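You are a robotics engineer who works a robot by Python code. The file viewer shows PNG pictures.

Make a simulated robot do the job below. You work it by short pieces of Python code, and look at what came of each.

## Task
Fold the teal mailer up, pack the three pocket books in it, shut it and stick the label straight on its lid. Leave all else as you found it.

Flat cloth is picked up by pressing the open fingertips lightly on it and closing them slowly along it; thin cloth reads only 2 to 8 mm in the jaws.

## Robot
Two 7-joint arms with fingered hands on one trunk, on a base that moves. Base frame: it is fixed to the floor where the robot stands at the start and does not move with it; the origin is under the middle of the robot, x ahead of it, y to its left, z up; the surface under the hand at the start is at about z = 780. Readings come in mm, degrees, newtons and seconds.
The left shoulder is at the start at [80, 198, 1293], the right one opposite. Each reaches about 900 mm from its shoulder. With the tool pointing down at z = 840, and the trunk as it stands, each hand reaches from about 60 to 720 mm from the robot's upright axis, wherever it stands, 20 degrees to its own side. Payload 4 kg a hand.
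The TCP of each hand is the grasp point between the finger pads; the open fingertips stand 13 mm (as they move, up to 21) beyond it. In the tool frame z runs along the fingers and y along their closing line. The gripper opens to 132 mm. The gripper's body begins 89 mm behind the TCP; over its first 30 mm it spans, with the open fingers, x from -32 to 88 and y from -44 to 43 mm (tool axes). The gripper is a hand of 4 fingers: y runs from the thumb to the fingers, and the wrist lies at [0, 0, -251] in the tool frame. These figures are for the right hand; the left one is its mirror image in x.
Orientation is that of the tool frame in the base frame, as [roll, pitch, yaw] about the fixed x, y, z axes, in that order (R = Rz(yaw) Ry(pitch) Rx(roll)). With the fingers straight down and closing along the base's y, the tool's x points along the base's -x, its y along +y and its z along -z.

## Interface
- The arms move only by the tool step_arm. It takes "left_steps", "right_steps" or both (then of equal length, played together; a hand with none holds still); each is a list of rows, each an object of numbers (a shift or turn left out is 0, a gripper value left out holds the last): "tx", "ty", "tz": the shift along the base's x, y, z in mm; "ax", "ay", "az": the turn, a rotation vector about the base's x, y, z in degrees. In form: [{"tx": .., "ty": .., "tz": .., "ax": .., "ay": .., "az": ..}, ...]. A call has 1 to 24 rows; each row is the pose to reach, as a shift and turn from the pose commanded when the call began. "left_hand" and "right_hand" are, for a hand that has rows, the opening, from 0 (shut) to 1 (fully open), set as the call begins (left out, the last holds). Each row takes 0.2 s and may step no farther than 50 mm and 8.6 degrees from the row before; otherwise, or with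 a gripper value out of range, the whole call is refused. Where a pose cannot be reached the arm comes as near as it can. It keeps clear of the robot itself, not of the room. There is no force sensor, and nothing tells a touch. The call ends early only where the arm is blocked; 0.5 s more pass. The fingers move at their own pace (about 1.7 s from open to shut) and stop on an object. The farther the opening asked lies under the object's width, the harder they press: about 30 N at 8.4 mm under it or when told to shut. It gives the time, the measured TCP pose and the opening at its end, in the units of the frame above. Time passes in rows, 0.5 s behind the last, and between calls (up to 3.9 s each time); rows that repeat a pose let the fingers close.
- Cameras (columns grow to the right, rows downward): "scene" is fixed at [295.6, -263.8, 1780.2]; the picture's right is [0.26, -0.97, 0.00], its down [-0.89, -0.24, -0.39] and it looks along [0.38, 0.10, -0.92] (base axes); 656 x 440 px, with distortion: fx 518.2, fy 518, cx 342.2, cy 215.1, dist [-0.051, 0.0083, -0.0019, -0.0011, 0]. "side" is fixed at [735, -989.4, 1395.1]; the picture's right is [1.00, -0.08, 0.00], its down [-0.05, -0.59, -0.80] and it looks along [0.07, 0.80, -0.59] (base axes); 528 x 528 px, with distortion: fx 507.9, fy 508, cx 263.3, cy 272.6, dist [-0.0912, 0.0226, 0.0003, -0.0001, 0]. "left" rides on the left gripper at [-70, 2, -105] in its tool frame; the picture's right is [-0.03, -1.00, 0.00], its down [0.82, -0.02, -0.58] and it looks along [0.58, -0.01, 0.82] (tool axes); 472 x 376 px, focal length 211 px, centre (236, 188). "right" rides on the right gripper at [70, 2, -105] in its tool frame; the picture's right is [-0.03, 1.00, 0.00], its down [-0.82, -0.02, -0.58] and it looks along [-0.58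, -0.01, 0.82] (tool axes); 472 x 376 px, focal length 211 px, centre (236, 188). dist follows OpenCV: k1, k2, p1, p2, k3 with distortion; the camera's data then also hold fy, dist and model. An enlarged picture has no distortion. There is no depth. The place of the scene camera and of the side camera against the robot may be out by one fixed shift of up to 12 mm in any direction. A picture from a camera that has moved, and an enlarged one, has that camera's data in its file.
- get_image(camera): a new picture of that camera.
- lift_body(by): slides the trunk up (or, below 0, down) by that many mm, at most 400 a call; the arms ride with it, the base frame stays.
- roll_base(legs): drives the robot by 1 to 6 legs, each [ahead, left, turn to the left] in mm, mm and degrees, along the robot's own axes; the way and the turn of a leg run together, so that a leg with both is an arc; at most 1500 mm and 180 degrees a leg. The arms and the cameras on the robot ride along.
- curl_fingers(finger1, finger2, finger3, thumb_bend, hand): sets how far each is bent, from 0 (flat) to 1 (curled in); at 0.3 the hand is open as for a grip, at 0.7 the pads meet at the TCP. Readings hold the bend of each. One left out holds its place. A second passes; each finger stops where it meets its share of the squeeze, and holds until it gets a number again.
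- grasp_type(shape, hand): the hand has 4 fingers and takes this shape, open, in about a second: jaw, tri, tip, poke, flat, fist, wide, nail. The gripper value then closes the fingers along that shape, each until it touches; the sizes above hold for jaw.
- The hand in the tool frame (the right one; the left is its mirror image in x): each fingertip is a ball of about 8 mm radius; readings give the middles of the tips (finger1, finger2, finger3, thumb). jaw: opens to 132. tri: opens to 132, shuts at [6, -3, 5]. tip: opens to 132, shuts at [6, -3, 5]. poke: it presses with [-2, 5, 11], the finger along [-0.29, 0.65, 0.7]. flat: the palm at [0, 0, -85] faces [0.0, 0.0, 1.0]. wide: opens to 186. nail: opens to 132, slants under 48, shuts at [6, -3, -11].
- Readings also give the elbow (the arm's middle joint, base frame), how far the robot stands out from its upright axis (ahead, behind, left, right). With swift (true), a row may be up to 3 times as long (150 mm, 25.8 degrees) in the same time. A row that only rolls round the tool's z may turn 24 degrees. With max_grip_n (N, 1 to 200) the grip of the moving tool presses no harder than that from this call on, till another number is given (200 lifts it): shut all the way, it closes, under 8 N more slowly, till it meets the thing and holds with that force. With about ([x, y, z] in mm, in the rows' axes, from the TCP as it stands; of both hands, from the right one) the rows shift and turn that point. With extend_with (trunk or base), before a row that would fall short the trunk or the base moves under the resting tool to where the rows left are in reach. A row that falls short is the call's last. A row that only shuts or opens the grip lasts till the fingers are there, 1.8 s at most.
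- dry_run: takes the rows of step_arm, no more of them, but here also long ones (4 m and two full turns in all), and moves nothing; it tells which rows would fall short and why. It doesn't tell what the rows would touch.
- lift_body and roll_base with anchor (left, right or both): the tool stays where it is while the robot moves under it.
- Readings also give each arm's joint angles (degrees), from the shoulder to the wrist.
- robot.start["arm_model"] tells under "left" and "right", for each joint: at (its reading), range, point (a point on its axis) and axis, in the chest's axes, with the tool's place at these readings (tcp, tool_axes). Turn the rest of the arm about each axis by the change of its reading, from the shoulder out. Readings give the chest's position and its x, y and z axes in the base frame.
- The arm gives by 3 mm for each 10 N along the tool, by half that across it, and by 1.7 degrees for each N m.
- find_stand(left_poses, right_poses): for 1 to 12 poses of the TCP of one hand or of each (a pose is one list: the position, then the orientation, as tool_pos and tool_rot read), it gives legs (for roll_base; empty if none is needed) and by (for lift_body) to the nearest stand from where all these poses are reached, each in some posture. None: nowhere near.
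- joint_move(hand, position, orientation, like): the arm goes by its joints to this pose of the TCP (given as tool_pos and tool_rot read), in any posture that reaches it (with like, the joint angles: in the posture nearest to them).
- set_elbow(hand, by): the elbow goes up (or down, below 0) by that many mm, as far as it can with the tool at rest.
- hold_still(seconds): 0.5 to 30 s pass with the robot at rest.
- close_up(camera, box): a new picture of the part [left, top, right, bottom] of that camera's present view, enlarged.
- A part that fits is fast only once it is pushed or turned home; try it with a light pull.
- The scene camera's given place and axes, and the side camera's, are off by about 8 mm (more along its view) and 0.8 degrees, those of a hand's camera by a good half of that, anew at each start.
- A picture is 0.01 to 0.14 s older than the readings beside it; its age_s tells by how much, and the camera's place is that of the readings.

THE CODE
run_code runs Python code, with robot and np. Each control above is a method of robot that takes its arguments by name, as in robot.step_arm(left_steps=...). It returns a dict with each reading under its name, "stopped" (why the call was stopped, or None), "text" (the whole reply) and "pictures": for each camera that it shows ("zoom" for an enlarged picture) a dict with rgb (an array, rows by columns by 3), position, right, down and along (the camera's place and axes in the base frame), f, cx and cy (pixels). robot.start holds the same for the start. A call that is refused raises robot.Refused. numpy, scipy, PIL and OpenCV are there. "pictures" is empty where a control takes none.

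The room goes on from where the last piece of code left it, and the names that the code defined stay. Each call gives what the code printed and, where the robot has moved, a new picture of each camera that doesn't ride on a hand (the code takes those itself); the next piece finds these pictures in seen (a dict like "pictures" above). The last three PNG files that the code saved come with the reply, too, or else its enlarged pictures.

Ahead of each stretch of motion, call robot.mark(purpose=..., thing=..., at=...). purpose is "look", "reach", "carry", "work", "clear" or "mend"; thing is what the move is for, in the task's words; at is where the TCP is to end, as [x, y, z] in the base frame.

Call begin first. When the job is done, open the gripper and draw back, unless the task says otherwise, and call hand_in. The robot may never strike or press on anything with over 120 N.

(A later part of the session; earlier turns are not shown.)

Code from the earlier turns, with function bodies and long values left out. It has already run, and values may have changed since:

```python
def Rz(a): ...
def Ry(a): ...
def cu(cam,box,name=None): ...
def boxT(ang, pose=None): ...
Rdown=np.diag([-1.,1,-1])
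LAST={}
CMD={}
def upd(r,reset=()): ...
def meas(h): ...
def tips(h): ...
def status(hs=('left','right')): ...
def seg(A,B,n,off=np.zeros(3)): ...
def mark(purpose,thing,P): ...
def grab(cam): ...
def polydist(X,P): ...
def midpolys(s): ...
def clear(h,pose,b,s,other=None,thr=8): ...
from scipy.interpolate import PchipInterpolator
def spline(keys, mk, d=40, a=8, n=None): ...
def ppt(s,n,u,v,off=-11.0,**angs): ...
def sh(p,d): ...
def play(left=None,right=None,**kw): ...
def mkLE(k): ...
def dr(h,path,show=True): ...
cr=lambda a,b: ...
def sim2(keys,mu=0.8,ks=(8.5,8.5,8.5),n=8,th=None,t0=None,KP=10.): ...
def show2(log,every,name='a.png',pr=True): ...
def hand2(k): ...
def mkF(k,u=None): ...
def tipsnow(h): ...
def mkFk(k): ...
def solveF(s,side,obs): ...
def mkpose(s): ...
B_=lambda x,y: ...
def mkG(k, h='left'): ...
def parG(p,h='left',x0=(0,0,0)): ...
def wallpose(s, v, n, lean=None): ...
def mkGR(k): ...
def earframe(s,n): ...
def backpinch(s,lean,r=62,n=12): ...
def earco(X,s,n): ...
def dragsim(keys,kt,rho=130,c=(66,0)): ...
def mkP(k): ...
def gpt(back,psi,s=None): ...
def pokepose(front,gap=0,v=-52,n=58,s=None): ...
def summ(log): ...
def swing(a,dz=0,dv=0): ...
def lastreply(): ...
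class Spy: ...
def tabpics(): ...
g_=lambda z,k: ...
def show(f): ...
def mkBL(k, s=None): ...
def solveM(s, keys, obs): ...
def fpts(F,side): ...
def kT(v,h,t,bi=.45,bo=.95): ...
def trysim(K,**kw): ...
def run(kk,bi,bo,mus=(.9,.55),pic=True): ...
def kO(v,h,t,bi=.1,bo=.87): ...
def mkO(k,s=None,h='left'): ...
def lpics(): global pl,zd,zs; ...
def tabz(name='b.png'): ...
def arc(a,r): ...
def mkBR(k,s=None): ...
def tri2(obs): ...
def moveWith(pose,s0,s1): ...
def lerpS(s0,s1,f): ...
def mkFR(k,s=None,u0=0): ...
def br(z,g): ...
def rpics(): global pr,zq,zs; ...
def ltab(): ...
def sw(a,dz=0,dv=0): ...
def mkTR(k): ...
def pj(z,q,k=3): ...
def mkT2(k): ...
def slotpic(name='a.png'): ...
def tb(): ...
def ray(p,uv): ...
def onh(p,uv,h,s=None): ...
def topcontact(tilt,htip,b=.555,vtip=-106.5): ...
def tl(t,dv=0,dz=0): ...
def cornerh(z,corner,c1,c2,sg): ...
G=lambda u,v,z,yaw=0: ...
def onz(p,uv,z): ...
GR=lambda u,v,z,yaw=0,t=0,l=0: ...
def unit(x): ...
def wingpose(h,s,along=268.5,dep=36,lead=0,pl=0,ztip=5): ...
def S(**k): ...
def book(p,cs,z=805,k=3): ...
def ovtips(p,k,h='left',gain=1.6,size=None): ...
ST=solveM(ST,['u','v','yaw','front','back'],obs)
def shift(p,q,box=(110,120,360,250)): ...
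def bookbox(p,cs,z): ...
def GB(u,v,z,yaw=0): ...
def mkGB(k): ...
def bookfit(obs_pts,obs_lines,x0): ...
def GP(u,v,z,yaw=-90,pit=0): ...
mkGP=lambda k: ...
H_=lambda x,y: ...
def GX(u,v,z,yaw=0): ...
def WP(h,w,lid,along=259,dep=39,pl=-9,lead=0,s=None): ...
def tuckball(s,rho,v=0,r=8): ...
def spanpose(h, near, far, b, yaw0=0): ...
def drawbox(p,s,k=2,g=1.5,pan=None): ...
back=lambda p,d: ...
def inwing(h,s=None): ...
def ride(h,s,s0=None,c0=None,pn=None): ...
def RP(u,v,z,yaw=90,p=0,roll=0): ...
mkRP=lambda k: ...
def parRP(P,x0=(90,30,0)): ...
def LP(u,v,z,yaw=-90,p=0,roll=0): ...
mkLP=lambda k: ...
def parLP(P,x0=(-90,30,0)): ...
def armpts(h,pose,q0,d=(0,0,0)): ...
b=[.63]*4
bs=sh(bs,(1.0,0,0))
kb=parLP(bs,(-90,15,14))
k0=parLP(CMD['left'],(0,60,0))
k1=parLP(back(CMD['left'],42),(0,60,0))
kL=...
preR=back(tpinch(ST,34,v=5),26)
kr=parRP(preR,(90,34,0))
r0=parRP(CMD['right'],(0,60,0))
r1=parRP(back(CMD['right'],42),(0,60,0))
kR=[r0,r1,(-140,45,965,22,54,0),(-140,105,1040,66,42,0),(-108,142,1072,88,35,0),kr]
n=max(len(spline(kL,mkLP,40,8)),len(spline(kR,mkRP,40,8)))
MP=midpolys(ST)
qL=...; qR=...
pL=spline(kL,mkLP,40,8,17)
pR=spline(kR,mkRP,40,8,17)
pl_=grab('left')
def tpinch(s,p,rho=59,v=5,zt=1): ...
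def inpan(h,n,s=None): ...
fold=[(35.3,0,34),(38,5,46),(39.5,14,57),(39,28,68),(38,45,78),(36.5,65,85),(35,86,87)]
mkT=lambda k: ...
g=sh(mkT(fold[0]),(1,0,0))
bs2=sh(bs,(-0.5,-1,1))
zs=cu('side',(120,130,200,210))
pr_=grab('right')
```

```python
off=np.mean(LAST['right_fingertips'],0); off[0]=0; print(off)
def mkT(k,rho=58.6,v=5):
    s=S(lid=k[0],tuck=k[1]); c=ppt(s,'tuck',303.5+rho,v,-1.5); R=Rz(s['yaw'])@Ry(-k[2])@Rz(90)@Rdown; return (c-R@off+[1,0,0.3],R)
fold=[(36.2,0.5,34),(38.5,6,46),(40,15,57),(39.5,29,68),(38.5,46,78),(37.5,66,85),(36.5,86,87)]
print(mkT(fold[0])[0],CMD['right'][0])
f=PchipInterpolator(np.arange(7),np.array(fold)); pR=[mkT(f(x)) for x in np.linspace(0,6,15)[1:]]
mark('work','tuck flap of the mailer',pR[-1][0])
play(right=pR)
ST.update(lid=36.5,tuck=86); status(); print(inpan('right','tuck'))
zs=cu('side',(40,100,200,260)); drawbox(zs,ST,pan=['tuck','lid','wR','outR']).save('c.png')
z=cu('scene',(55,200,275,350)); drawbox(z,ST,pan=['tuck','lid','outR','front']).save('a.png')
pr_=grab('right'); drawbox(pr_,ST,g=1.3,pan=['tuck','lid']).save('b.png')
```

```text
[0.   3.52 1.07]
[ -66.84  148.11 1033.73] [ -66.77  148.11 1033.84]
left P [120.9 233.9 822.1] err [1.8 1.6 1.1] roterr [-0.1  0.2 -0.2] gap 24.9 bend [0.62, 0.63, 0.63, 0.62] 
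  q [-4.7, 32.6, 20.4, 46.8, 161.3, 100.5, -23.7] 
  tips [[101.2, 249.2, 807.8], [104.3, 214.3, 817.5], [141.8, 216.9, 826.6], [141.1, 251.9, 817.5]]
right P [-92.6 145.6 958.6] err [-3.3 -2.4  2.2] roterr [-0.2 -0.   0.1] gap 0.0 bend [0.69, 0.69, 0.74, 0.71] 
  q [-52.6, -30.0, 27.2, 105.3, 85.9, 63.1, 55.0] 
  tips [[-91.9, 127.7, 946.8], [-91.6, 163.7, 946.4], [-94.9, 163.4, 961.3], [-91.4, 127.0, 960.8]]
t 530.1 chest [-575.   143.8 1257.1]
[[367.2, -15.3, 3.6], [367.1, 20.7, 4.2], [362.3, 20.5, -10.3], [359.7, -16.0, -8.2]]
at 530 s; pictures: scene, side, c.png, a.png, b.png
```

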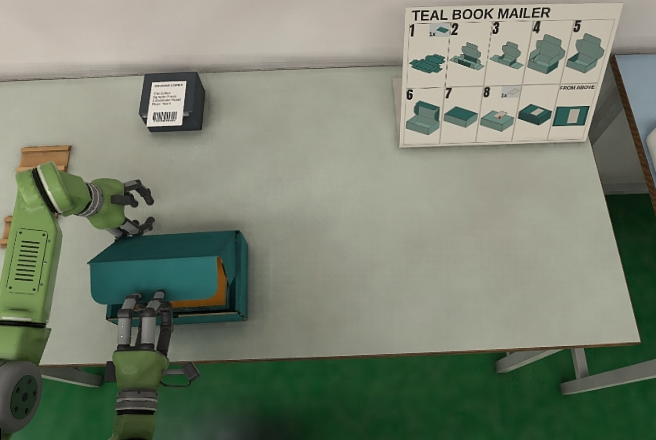

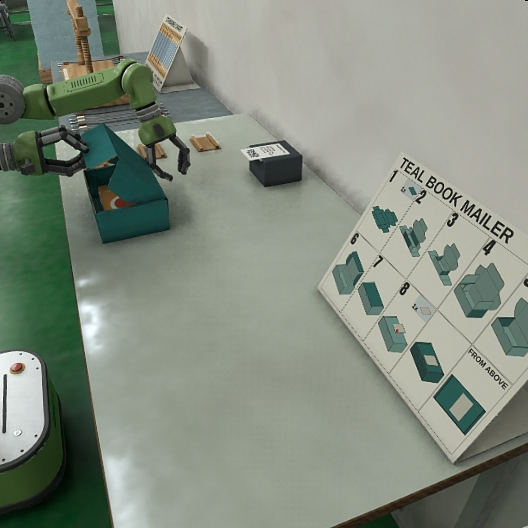

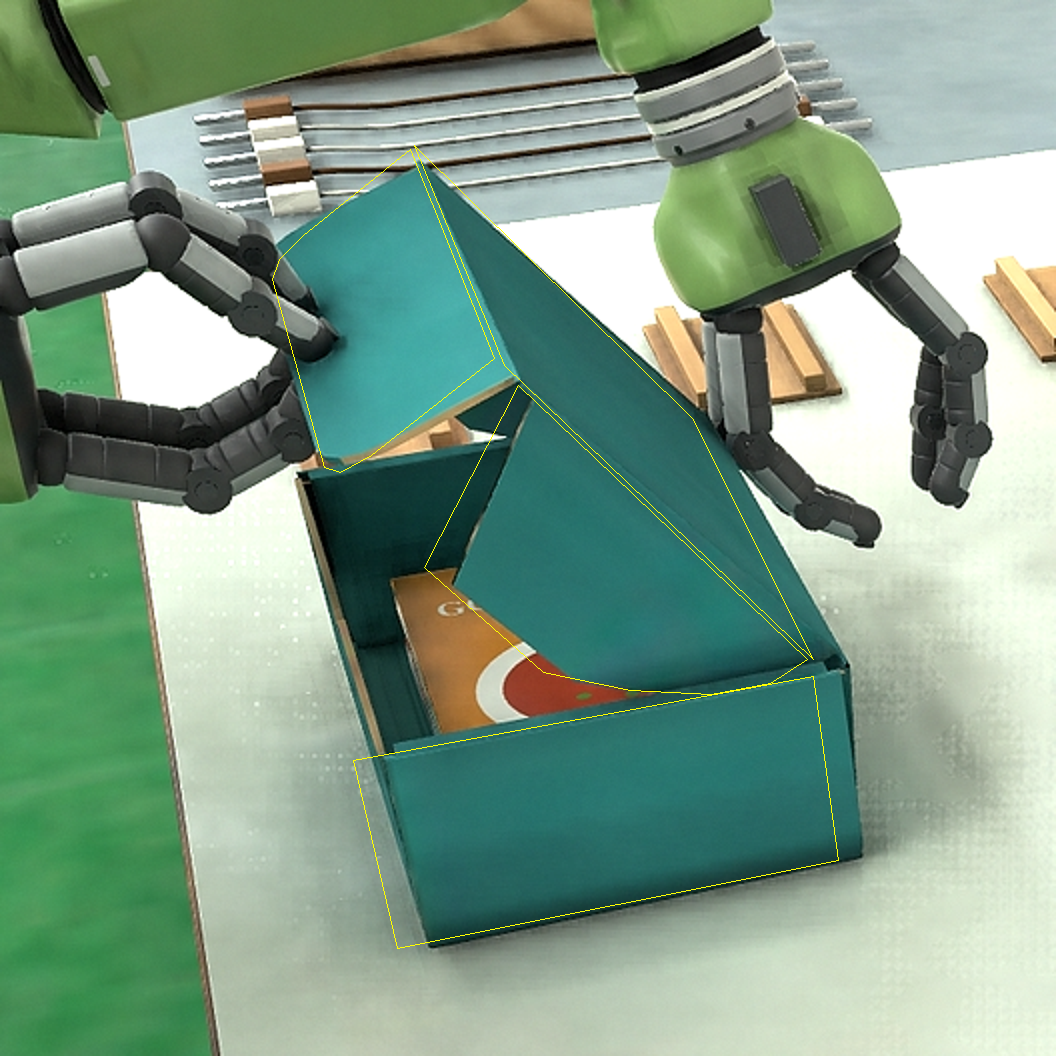

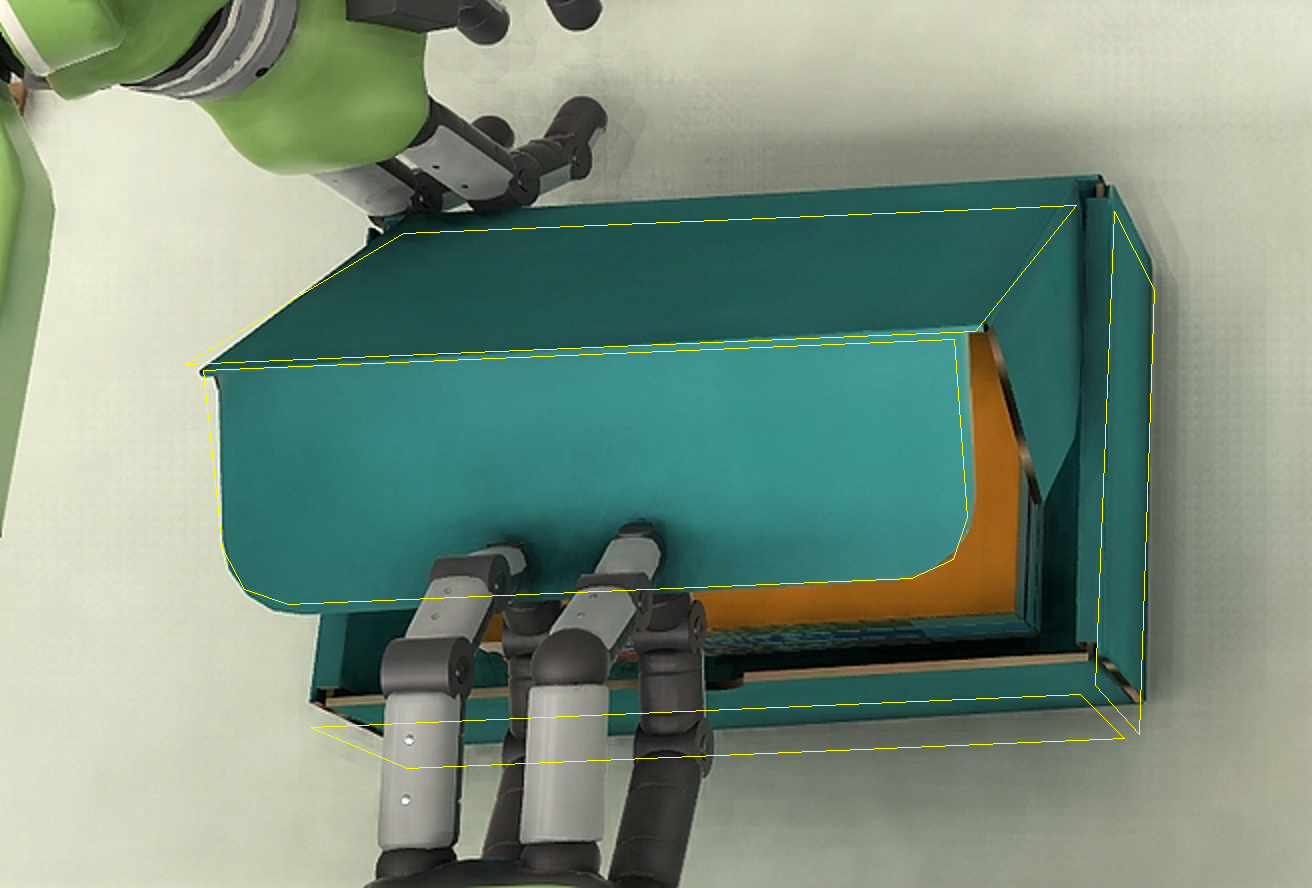

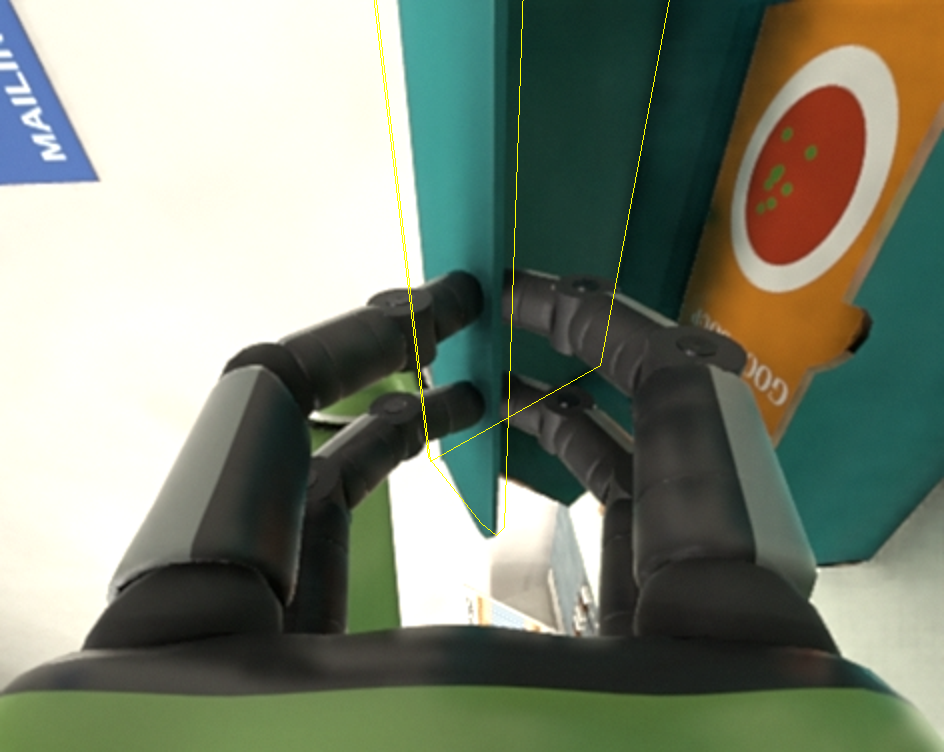

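```python
ob=[(zs,B_(431,947),'base',-78,-123.5,-1.5),(zs,B_(862,856),'base',78,-123.5,-1.5),(zs,B_(531,402),'wR',296,-110.7,-1.5),(zs,B_(455,585),'wR',273.6,-176.2,-1.5),(zs,B_(565,681),'wR',218.5,-176.2,-1.5),(zs,B_(343,459),'tuck',355,-105,-1.5),(zs,B_(514,376),'tuck',303.5,-105,-1.5),
(z,B_(201,371),'lid',303.5,110.7,-1.5),(z,B_(986,325),'lid',303.5,-110.7,-1.5),(z,B_(1153,262),'base',78,-123.5,-1.5),(z,B_(1145,700),'base',-78,-123.5,-1.5),(z,B_(1102,175),'back',152.5,-119,-1.5),(z,B_(1040,502),'wR',273.6,-176.2,0),(z,B_(283,613),'tuck',372,88,1.5),(z,B_(918,588),'tuck',372,-88,1.5),(z,B_(327,702),'front',-152,118.6,0),(z,B_(1088,657),'front',-152,-118.6,0)]
s1=solveM(S(u=-23,lid=40,tuck=76),['u','v','yaw','back','front','lid','wR','tuck'],ob)
print(inpan('right','tuck',s1), [c for c in clear('left',meas('left'),LAST['left_bend'],s1,thr=3)])
drawbox(z,s1,pan=['lid','tuck','wR','strL','strR','front','outR']).save('a.png'); drawbox(zs,s1,pan=['lid','tuck','wR','strR','front','outR']).save('b.png')
```

```text
{'u': -22.9, 'v': 142.5, 'yaw': 1.0, 'back': 89.0, 'front': 88.4, 'lid': 39.2, 'wR': 87.9, 'tuck': 69.8} res [ 0.6  2.2  2.5  2.5  0.2  0.9 -3.3  1.9  4.1  2.  10.1 -5.9 -3.1  0.5 -0.9  0.7 -0.6  2.5  1.4  1.   1.2  1.   0.4  1.5 -1.3  3.2  1.3  2.3 -2.2 -2.5 -2.2
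 -0.8  0.4  0.5]
[[365.0, -13.6, 12.4], [364.3, 22.4, 13.1], [362.9, 22.2, -2.1], [360.3, -14.3, -0.8]] [('back', 'f0_0', -5.2), ('lid', 'f1_0', -3.8), ('beL', 'f0_0', -2.0), ('outL', 'f0_0', 0.7), ('inL', 'f0_0', 1.9), ('wL', 'f0_0', 1.5)]
at 530 s; pictures: a.png, b.png
```

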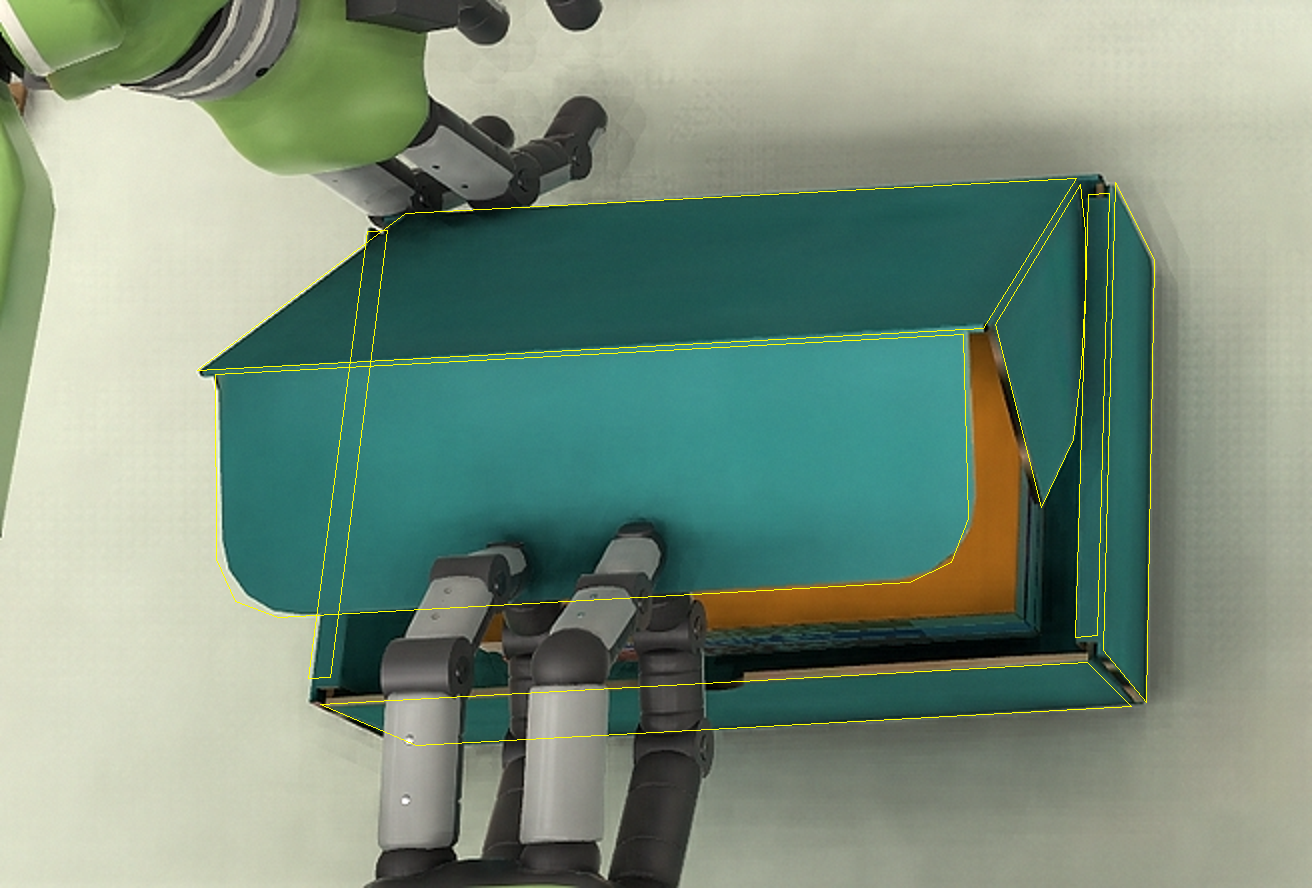

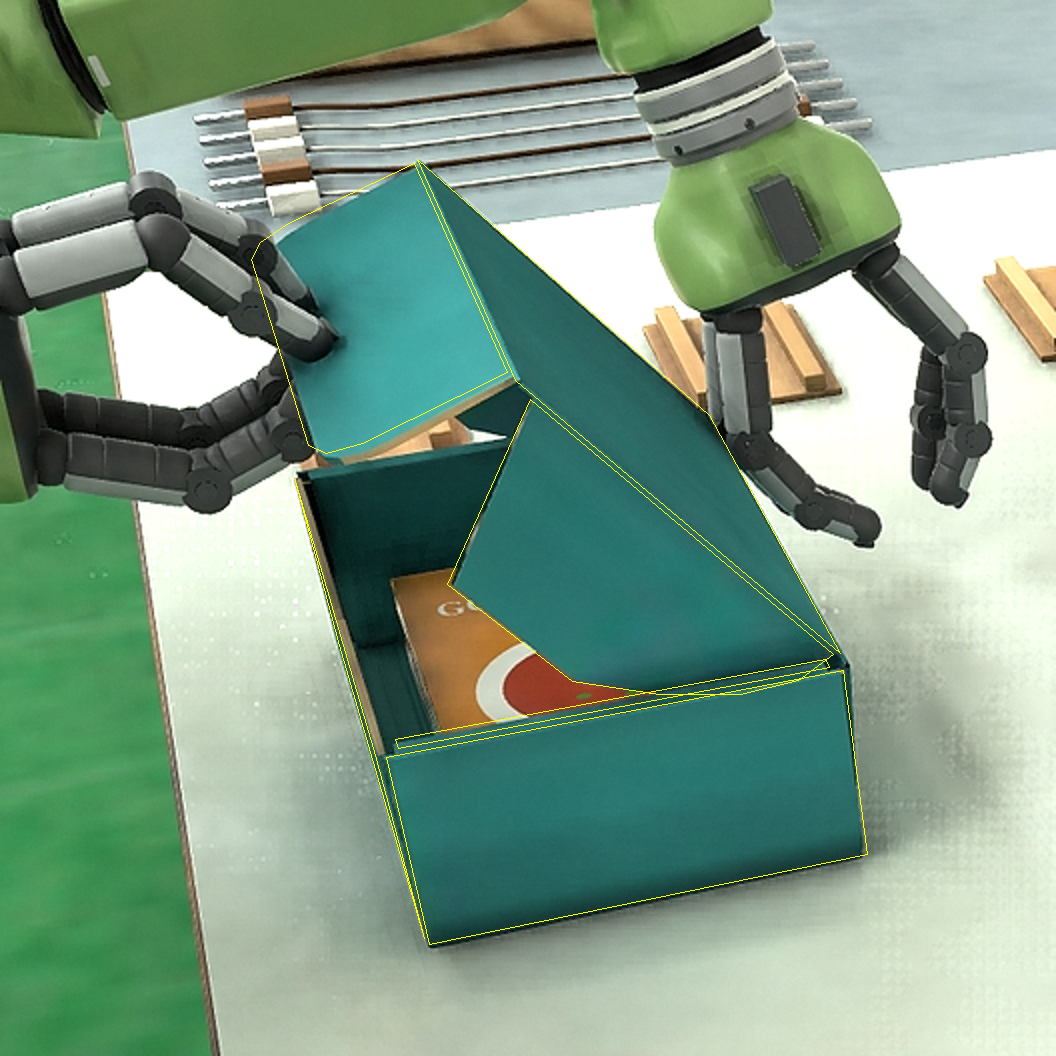

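```python
ST.update(u=-23.0,v=142.6,yaw=0.9,back=89,front=88.5,lid=39.2,tuck=75)
c_0=ppt(ST,'tuck',303.5+59.5,5,-1.5); P0=CMD['right']
pR=[sh(P0,ppt(S(lid=l,tuck=t),'tuck',303.5+59.5,5,-1.5)-c_0) for l,t in((38.7,81),(38.2,87),(37.7,92))]
print(pR[-1][0]-P0[0])
mark('work','tuck flap of the mailer',pR[-1][0])
play(right=pR)
upd(robot.hold_still(seconds=9))
ST.update(lid=37.7,tuck=92); status(); print(inpan('right','tuck'))
zs=cu('side',(40,100,200,260)); drawbox(zs,ST,pan=['tuck','lid','wR','outR']).save('c.png')
z=cu('scene',(55,200,275,350)); drawbox(z,ST,pan=['tuck','lid','outR','front']).save('a.png')
pr_=grab('right'); drawbox(pr_,ST,g=1.3,pan=['tuck','lid']).save('b.png')
```

```text
[ 11.04   0.17 -11.57]
left P [120.4 234.1 822.6] err [1.3 1.8 1.6] roterr [-0.1  0.2 -0.1] gap 24.6 bend [0.63, 0.62, 0.63, 0.62] 
  q [-4.7, 32.5, 20.4, 46.9, 161.3, 100.6, -23.6] 
  tips [[102.2, 248.5, 809.1], [102.5, 213.4, 816.6], [141.3, 217.0, 827.1], [140.6, 252.1, 818.0]]
right P [-82.2 145.2 950.1] err [-4.  -3.   5.3] roterr [ 0.  -0.3  0.3] gap 0.6 bend [0.67, 0.67, 0.74, 0.71] 
  q [-50.6, -28.3, 26.0, 103.2, 86.1, 60.1, 57.7] 
  tips [[-80.1, 127.6, 935.3], [-79.8, 163.0, 935.8], [-84.7, 162.9, 951.9], [-82.2, 126.8, 950.6]]
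t 540.0 chest [-575.4  144.2 1257.1]
[[366.8, -14.1, 6.2], [365.8, 21.3, 6.5], [359.5, 21.3, -9.2], [358.8, -14.9, -7.0]]
at 540 s; pictures: scene, side, c.png, a.png, b.png
```

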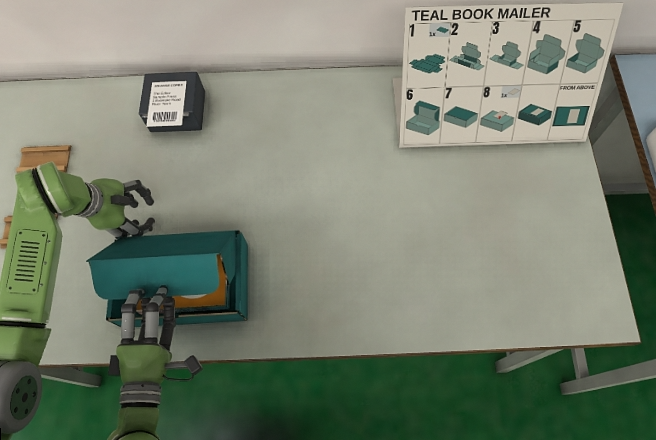

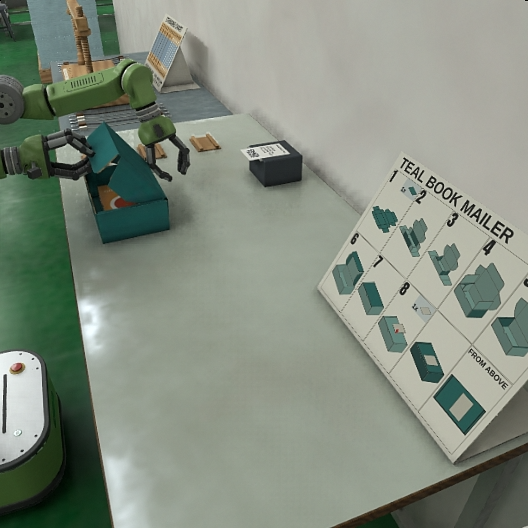

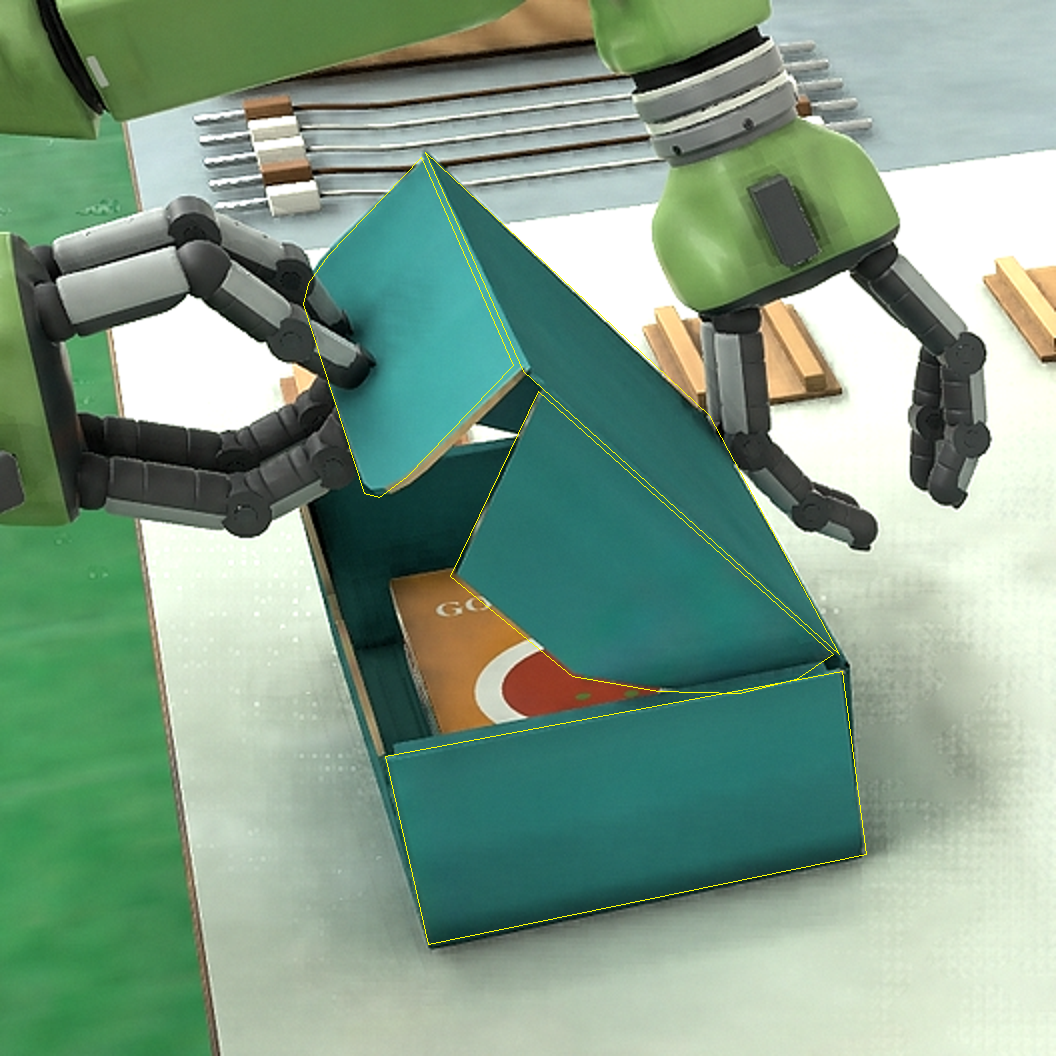

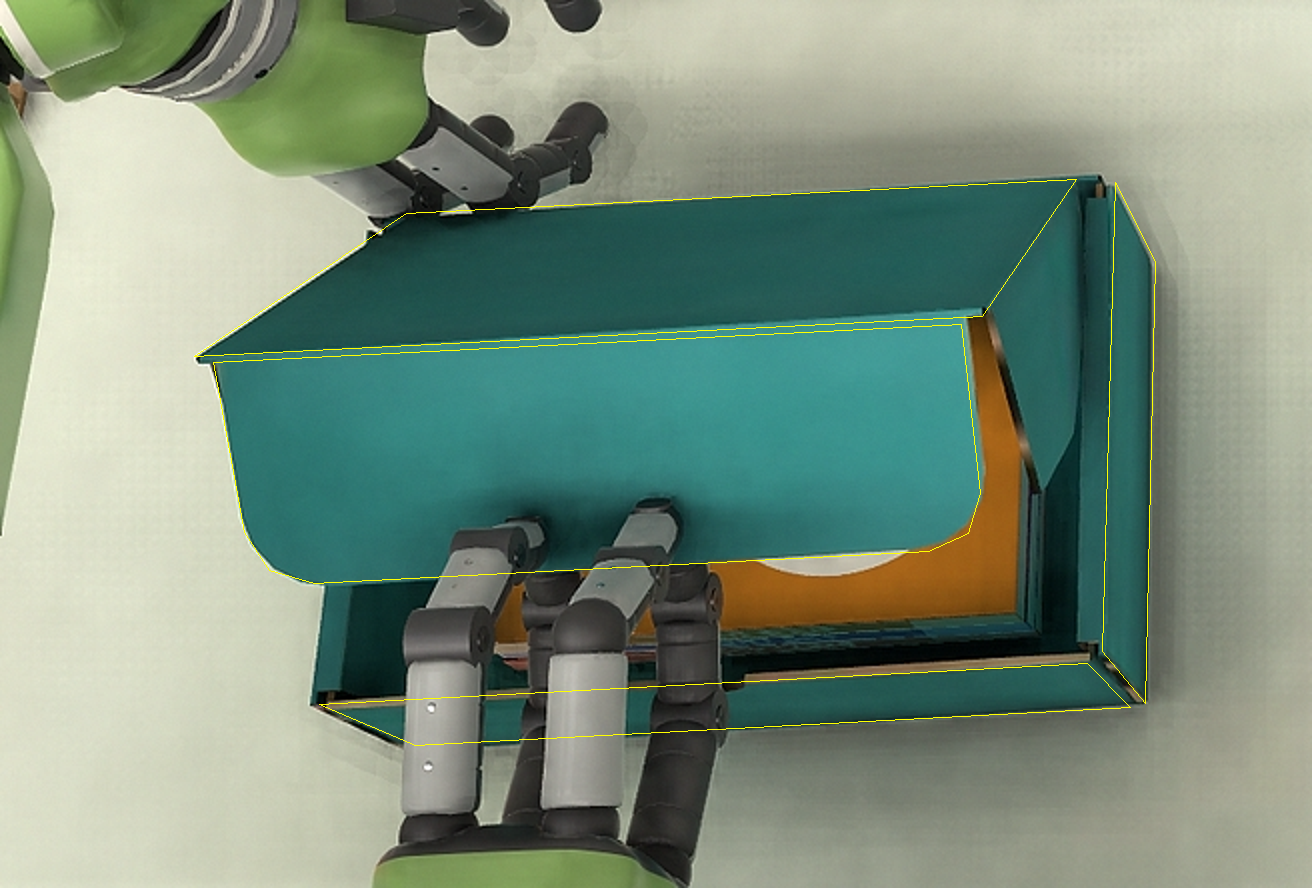

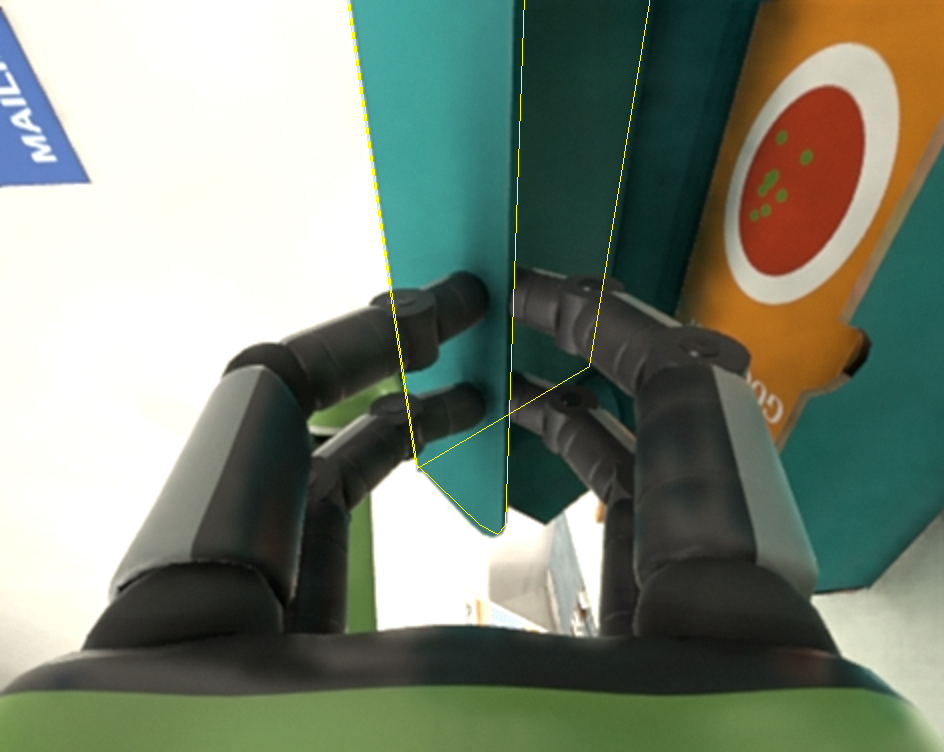

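```python
off=np.array([0,3.5,1.0])
def mkT(k,rho=58.5,v=4):
    s=S(lid=k[0],tuck=k[1]); c=ppt(s,'tuck',303.5+rho,v,-1.5); R=Rz(s['yaw'])@Ry(-k[2])@Rz(90)@Rdown; return (c-R@off,R)
e=mkT((35.5,58,68)); m_=mkT((36.8,76,79))
pR=seg(CMD['right'],m_,2)+seg(m_,e,2)
for b_ in(.6,.45,.3,.15,0): print(b_,clear('right',e,[b_,b_,.55,.55],S(lid=35,tuck=55),other=(meas('left'),[.63]*4),thr=15))
mark('clear','tuck flap of the mailer',e[0])
play(right=pR,max_grip_n=200)
status(('right',))
upd(robot.curl_fingers(finger1=0,finger2=0,finger3=.52,thumb_bend=.52,hand='right'))
ST.update(lid=35,tuck=55); status()
zs=cu('side',(40,100,200,260)); drawbox(zs,ST,pan=['tuck','lid','wR','outR']).save('c.png')
z=cu('scene',(55,200,275,350)); drawbox(z,ST,pan=['tuck','lid','outR','front']).save('a.png')
pr_=grab('right'); drawbox(pr_,ST,g=1.3,pan=['tuck','lid']).save('b.png')
```

```text
0.6 []
0.45 []
0.3 []
0.15 []
0 []
right P [-90.3 142.8 984.8] err [-2.9 -2.7  0.3] roterr [-0.   0.2  0.3] gap 0.0 bend [0.67, 0.67, 0.75, 0.72] 
  q [-48.0, -32.7, 43.9, 109.2, 110.5, 81.7, 18.8] 
  tips [[-92.2, 124.3, 970.9], [-92.0, 160.4, 969.7], [-93.0, 160.3, 986.5], [-90.2, 125.0, 985.2]]
t 541.9 chest [-575.2  144.2 1257.1]
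left P [118.3 234.5 821.2] err [-0.8  2.2  0.2] roterr [-0.1  0.1 -0.1] gap 24.6 bend [0.63, 0.63, 0.63, 0.62] 
  q [-4.8, 31.8, 20.7, 47.5, 161.2, 100.7, -23.5] 
  tips [[100.2, 248.9, 807.7], [101.2, 214.7, 816.3], [139.2, 217.5, 825.8], [138.5, 252.5, 816.6]]
right P [-90.1 143.1 984.3] err [-2.7 -2.5 -0.2] roterr [0.1 0.2 0.2] gap 89.5 bend [0.34, 0.34, 0.52, 0.52] 
  q [-48.1, -32.6, 43.9, 109.1, 110.3, 81.8, 19.0] 
  tips [[-111.5, 124.7, 920.9], [-111.9, 161.3, 920.2], [-71.5, 160.9, 1016.3], [-70.8, 126.1, 1016.5]]
t 543.2 chest [-575.1  144.3 1257.1]
at 543 s; pictures: scene, side, c.png, a.png, b.png
```

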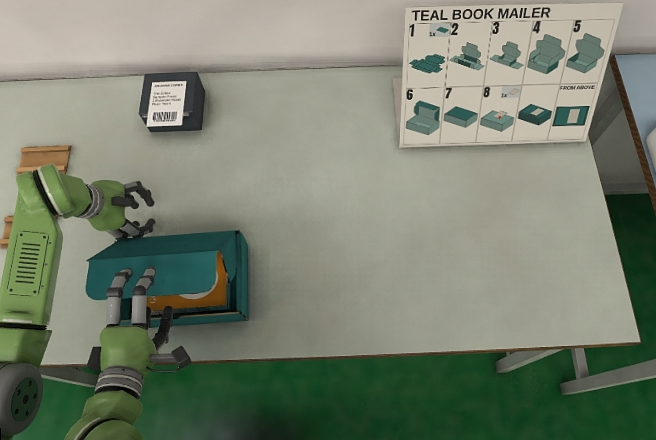

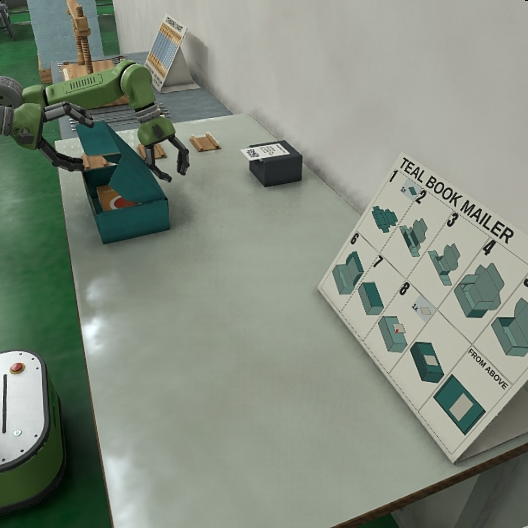

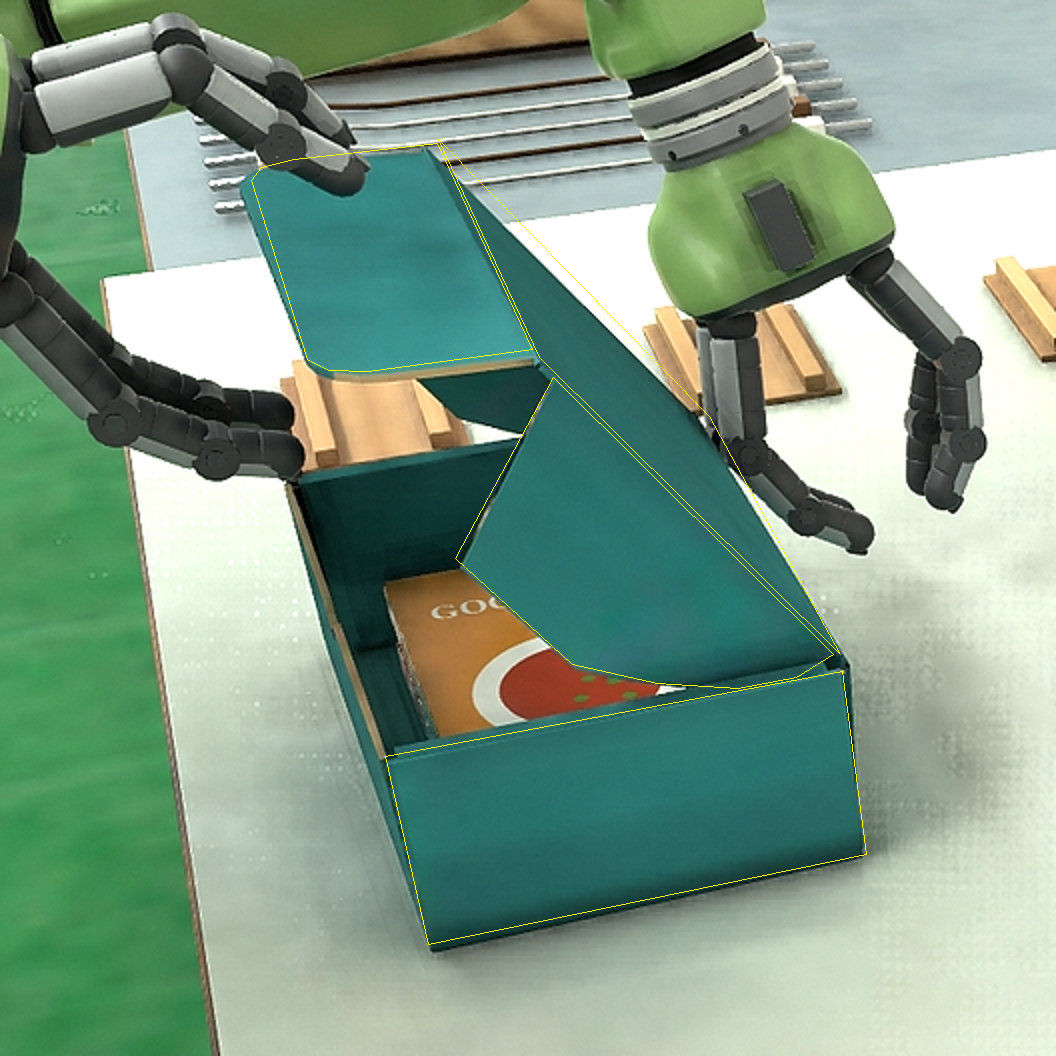

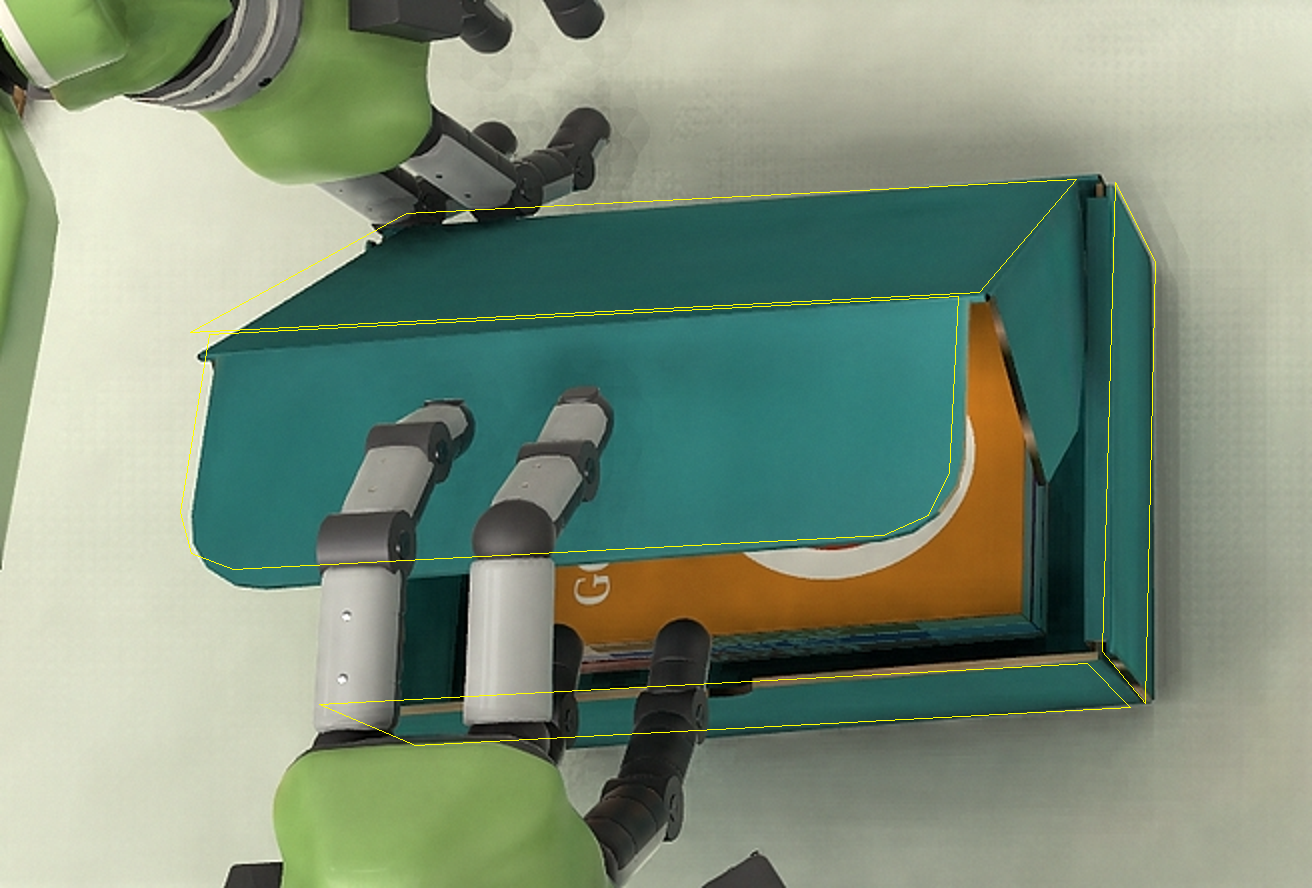

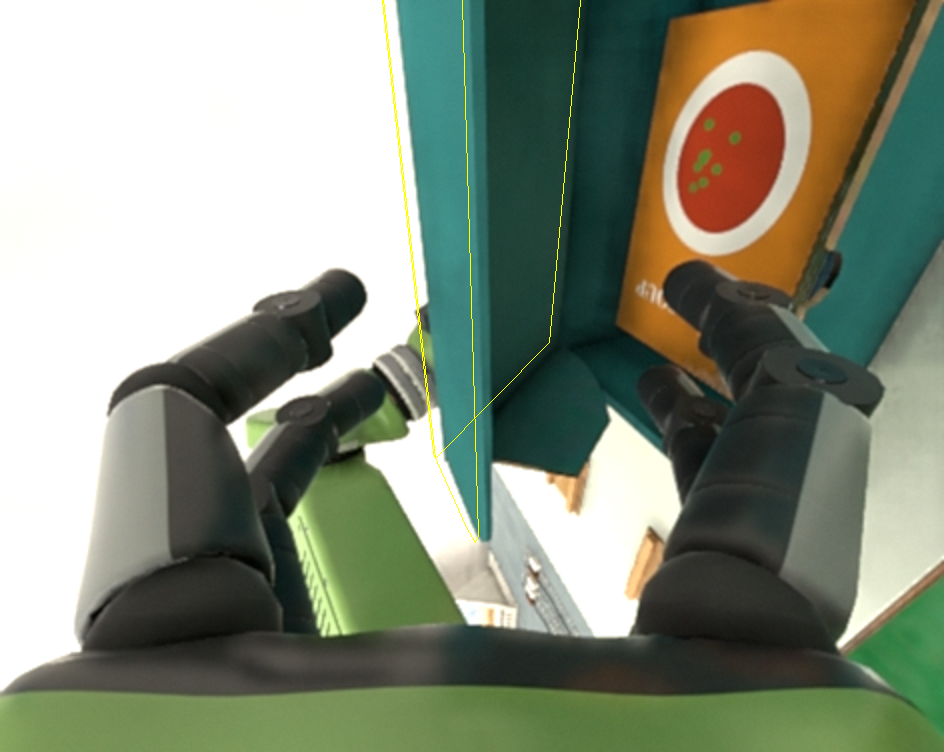

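```python
ob=[(zs,B_(432,951),'base',-78,-123.5,-1.5),(zs,B_(862,860),'base',78,-123.5,-1.5),(zs,B_(554,380),'wR',296,-110.7,-1.5),(zs,B_(462,564),'wR',273.6,-176.2,-1.5),(zs,B_(573,665),'wR',218.5,-176.2,-1.5),(zs,B_(530,359),'tuck',303.5,-105,-1.5),(zs,B_(243,184),'tuck',372,88,-1.5),(zs,B_(303,364),'tuck',372,-88,-1.5),(zs,B_(288,483),'front',-152,118.6,0),(zs,B_(384,757),'front',-152,-118.6,0),
(z,B_(197,356),'lid',303.5,110.7,-1.5),(z,B_(988,294),'lid',303.5,-110.7,-1.5),(z,B_(1154,262),'base',78,-123.5,-1.5),(z,B_(1153,699),'base',-78,-123.5,-1.5),(z,B_(1102,175),'back',152.5,-119,-1.5),(z,B_(1043,485),'wR',273.6,-176.2,0),(z,B_(238,587),'tuck',372,88,1.5),(z,B_(885,542),'tuck',372,-88,1.5),(z,B_(1096,656),'front',-152,-118.6,0)]
s1=solveM(S(),['u','v','yaw','back','front','lid','wR','tuck'],ob)
drawbox(z,s1,pan=['lid','tuck','wR','strL','strR','front','outR']).save('a.png'); drawbox(zs,s1,pan=['lid','tuck','wR','strR','front','outR']).save('b.png'); drawbox(pr_,s1,g=1.3,pan=['tuck','lid','front']).save('c.png')
```

```text
{'u': -25.0, 'v': 142.2, 'yaw': 2.0, 'back': 88.6, 'front': 88.8, 'lid': 35.9, 'wR': 86.6, 'tuck': 52.6} res [ 0.5  1.3  2.1 -0.3 -0.4  2.1 -1.8  1.6  1.3  3.   0.9 -1.5 -2.  -0.6  1.3 -1.5  1.   0.3 -0.3  1.7 -1.9 -2.6 -2.7  0.8 -0.7  1.  -0.4  1.2 -1.4  1.  -1.3
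  0.7  2.3  0.1  3.6 -0.7 -1.   0.2]
at 543 s; pictures: a.png, b.png, c.png
```

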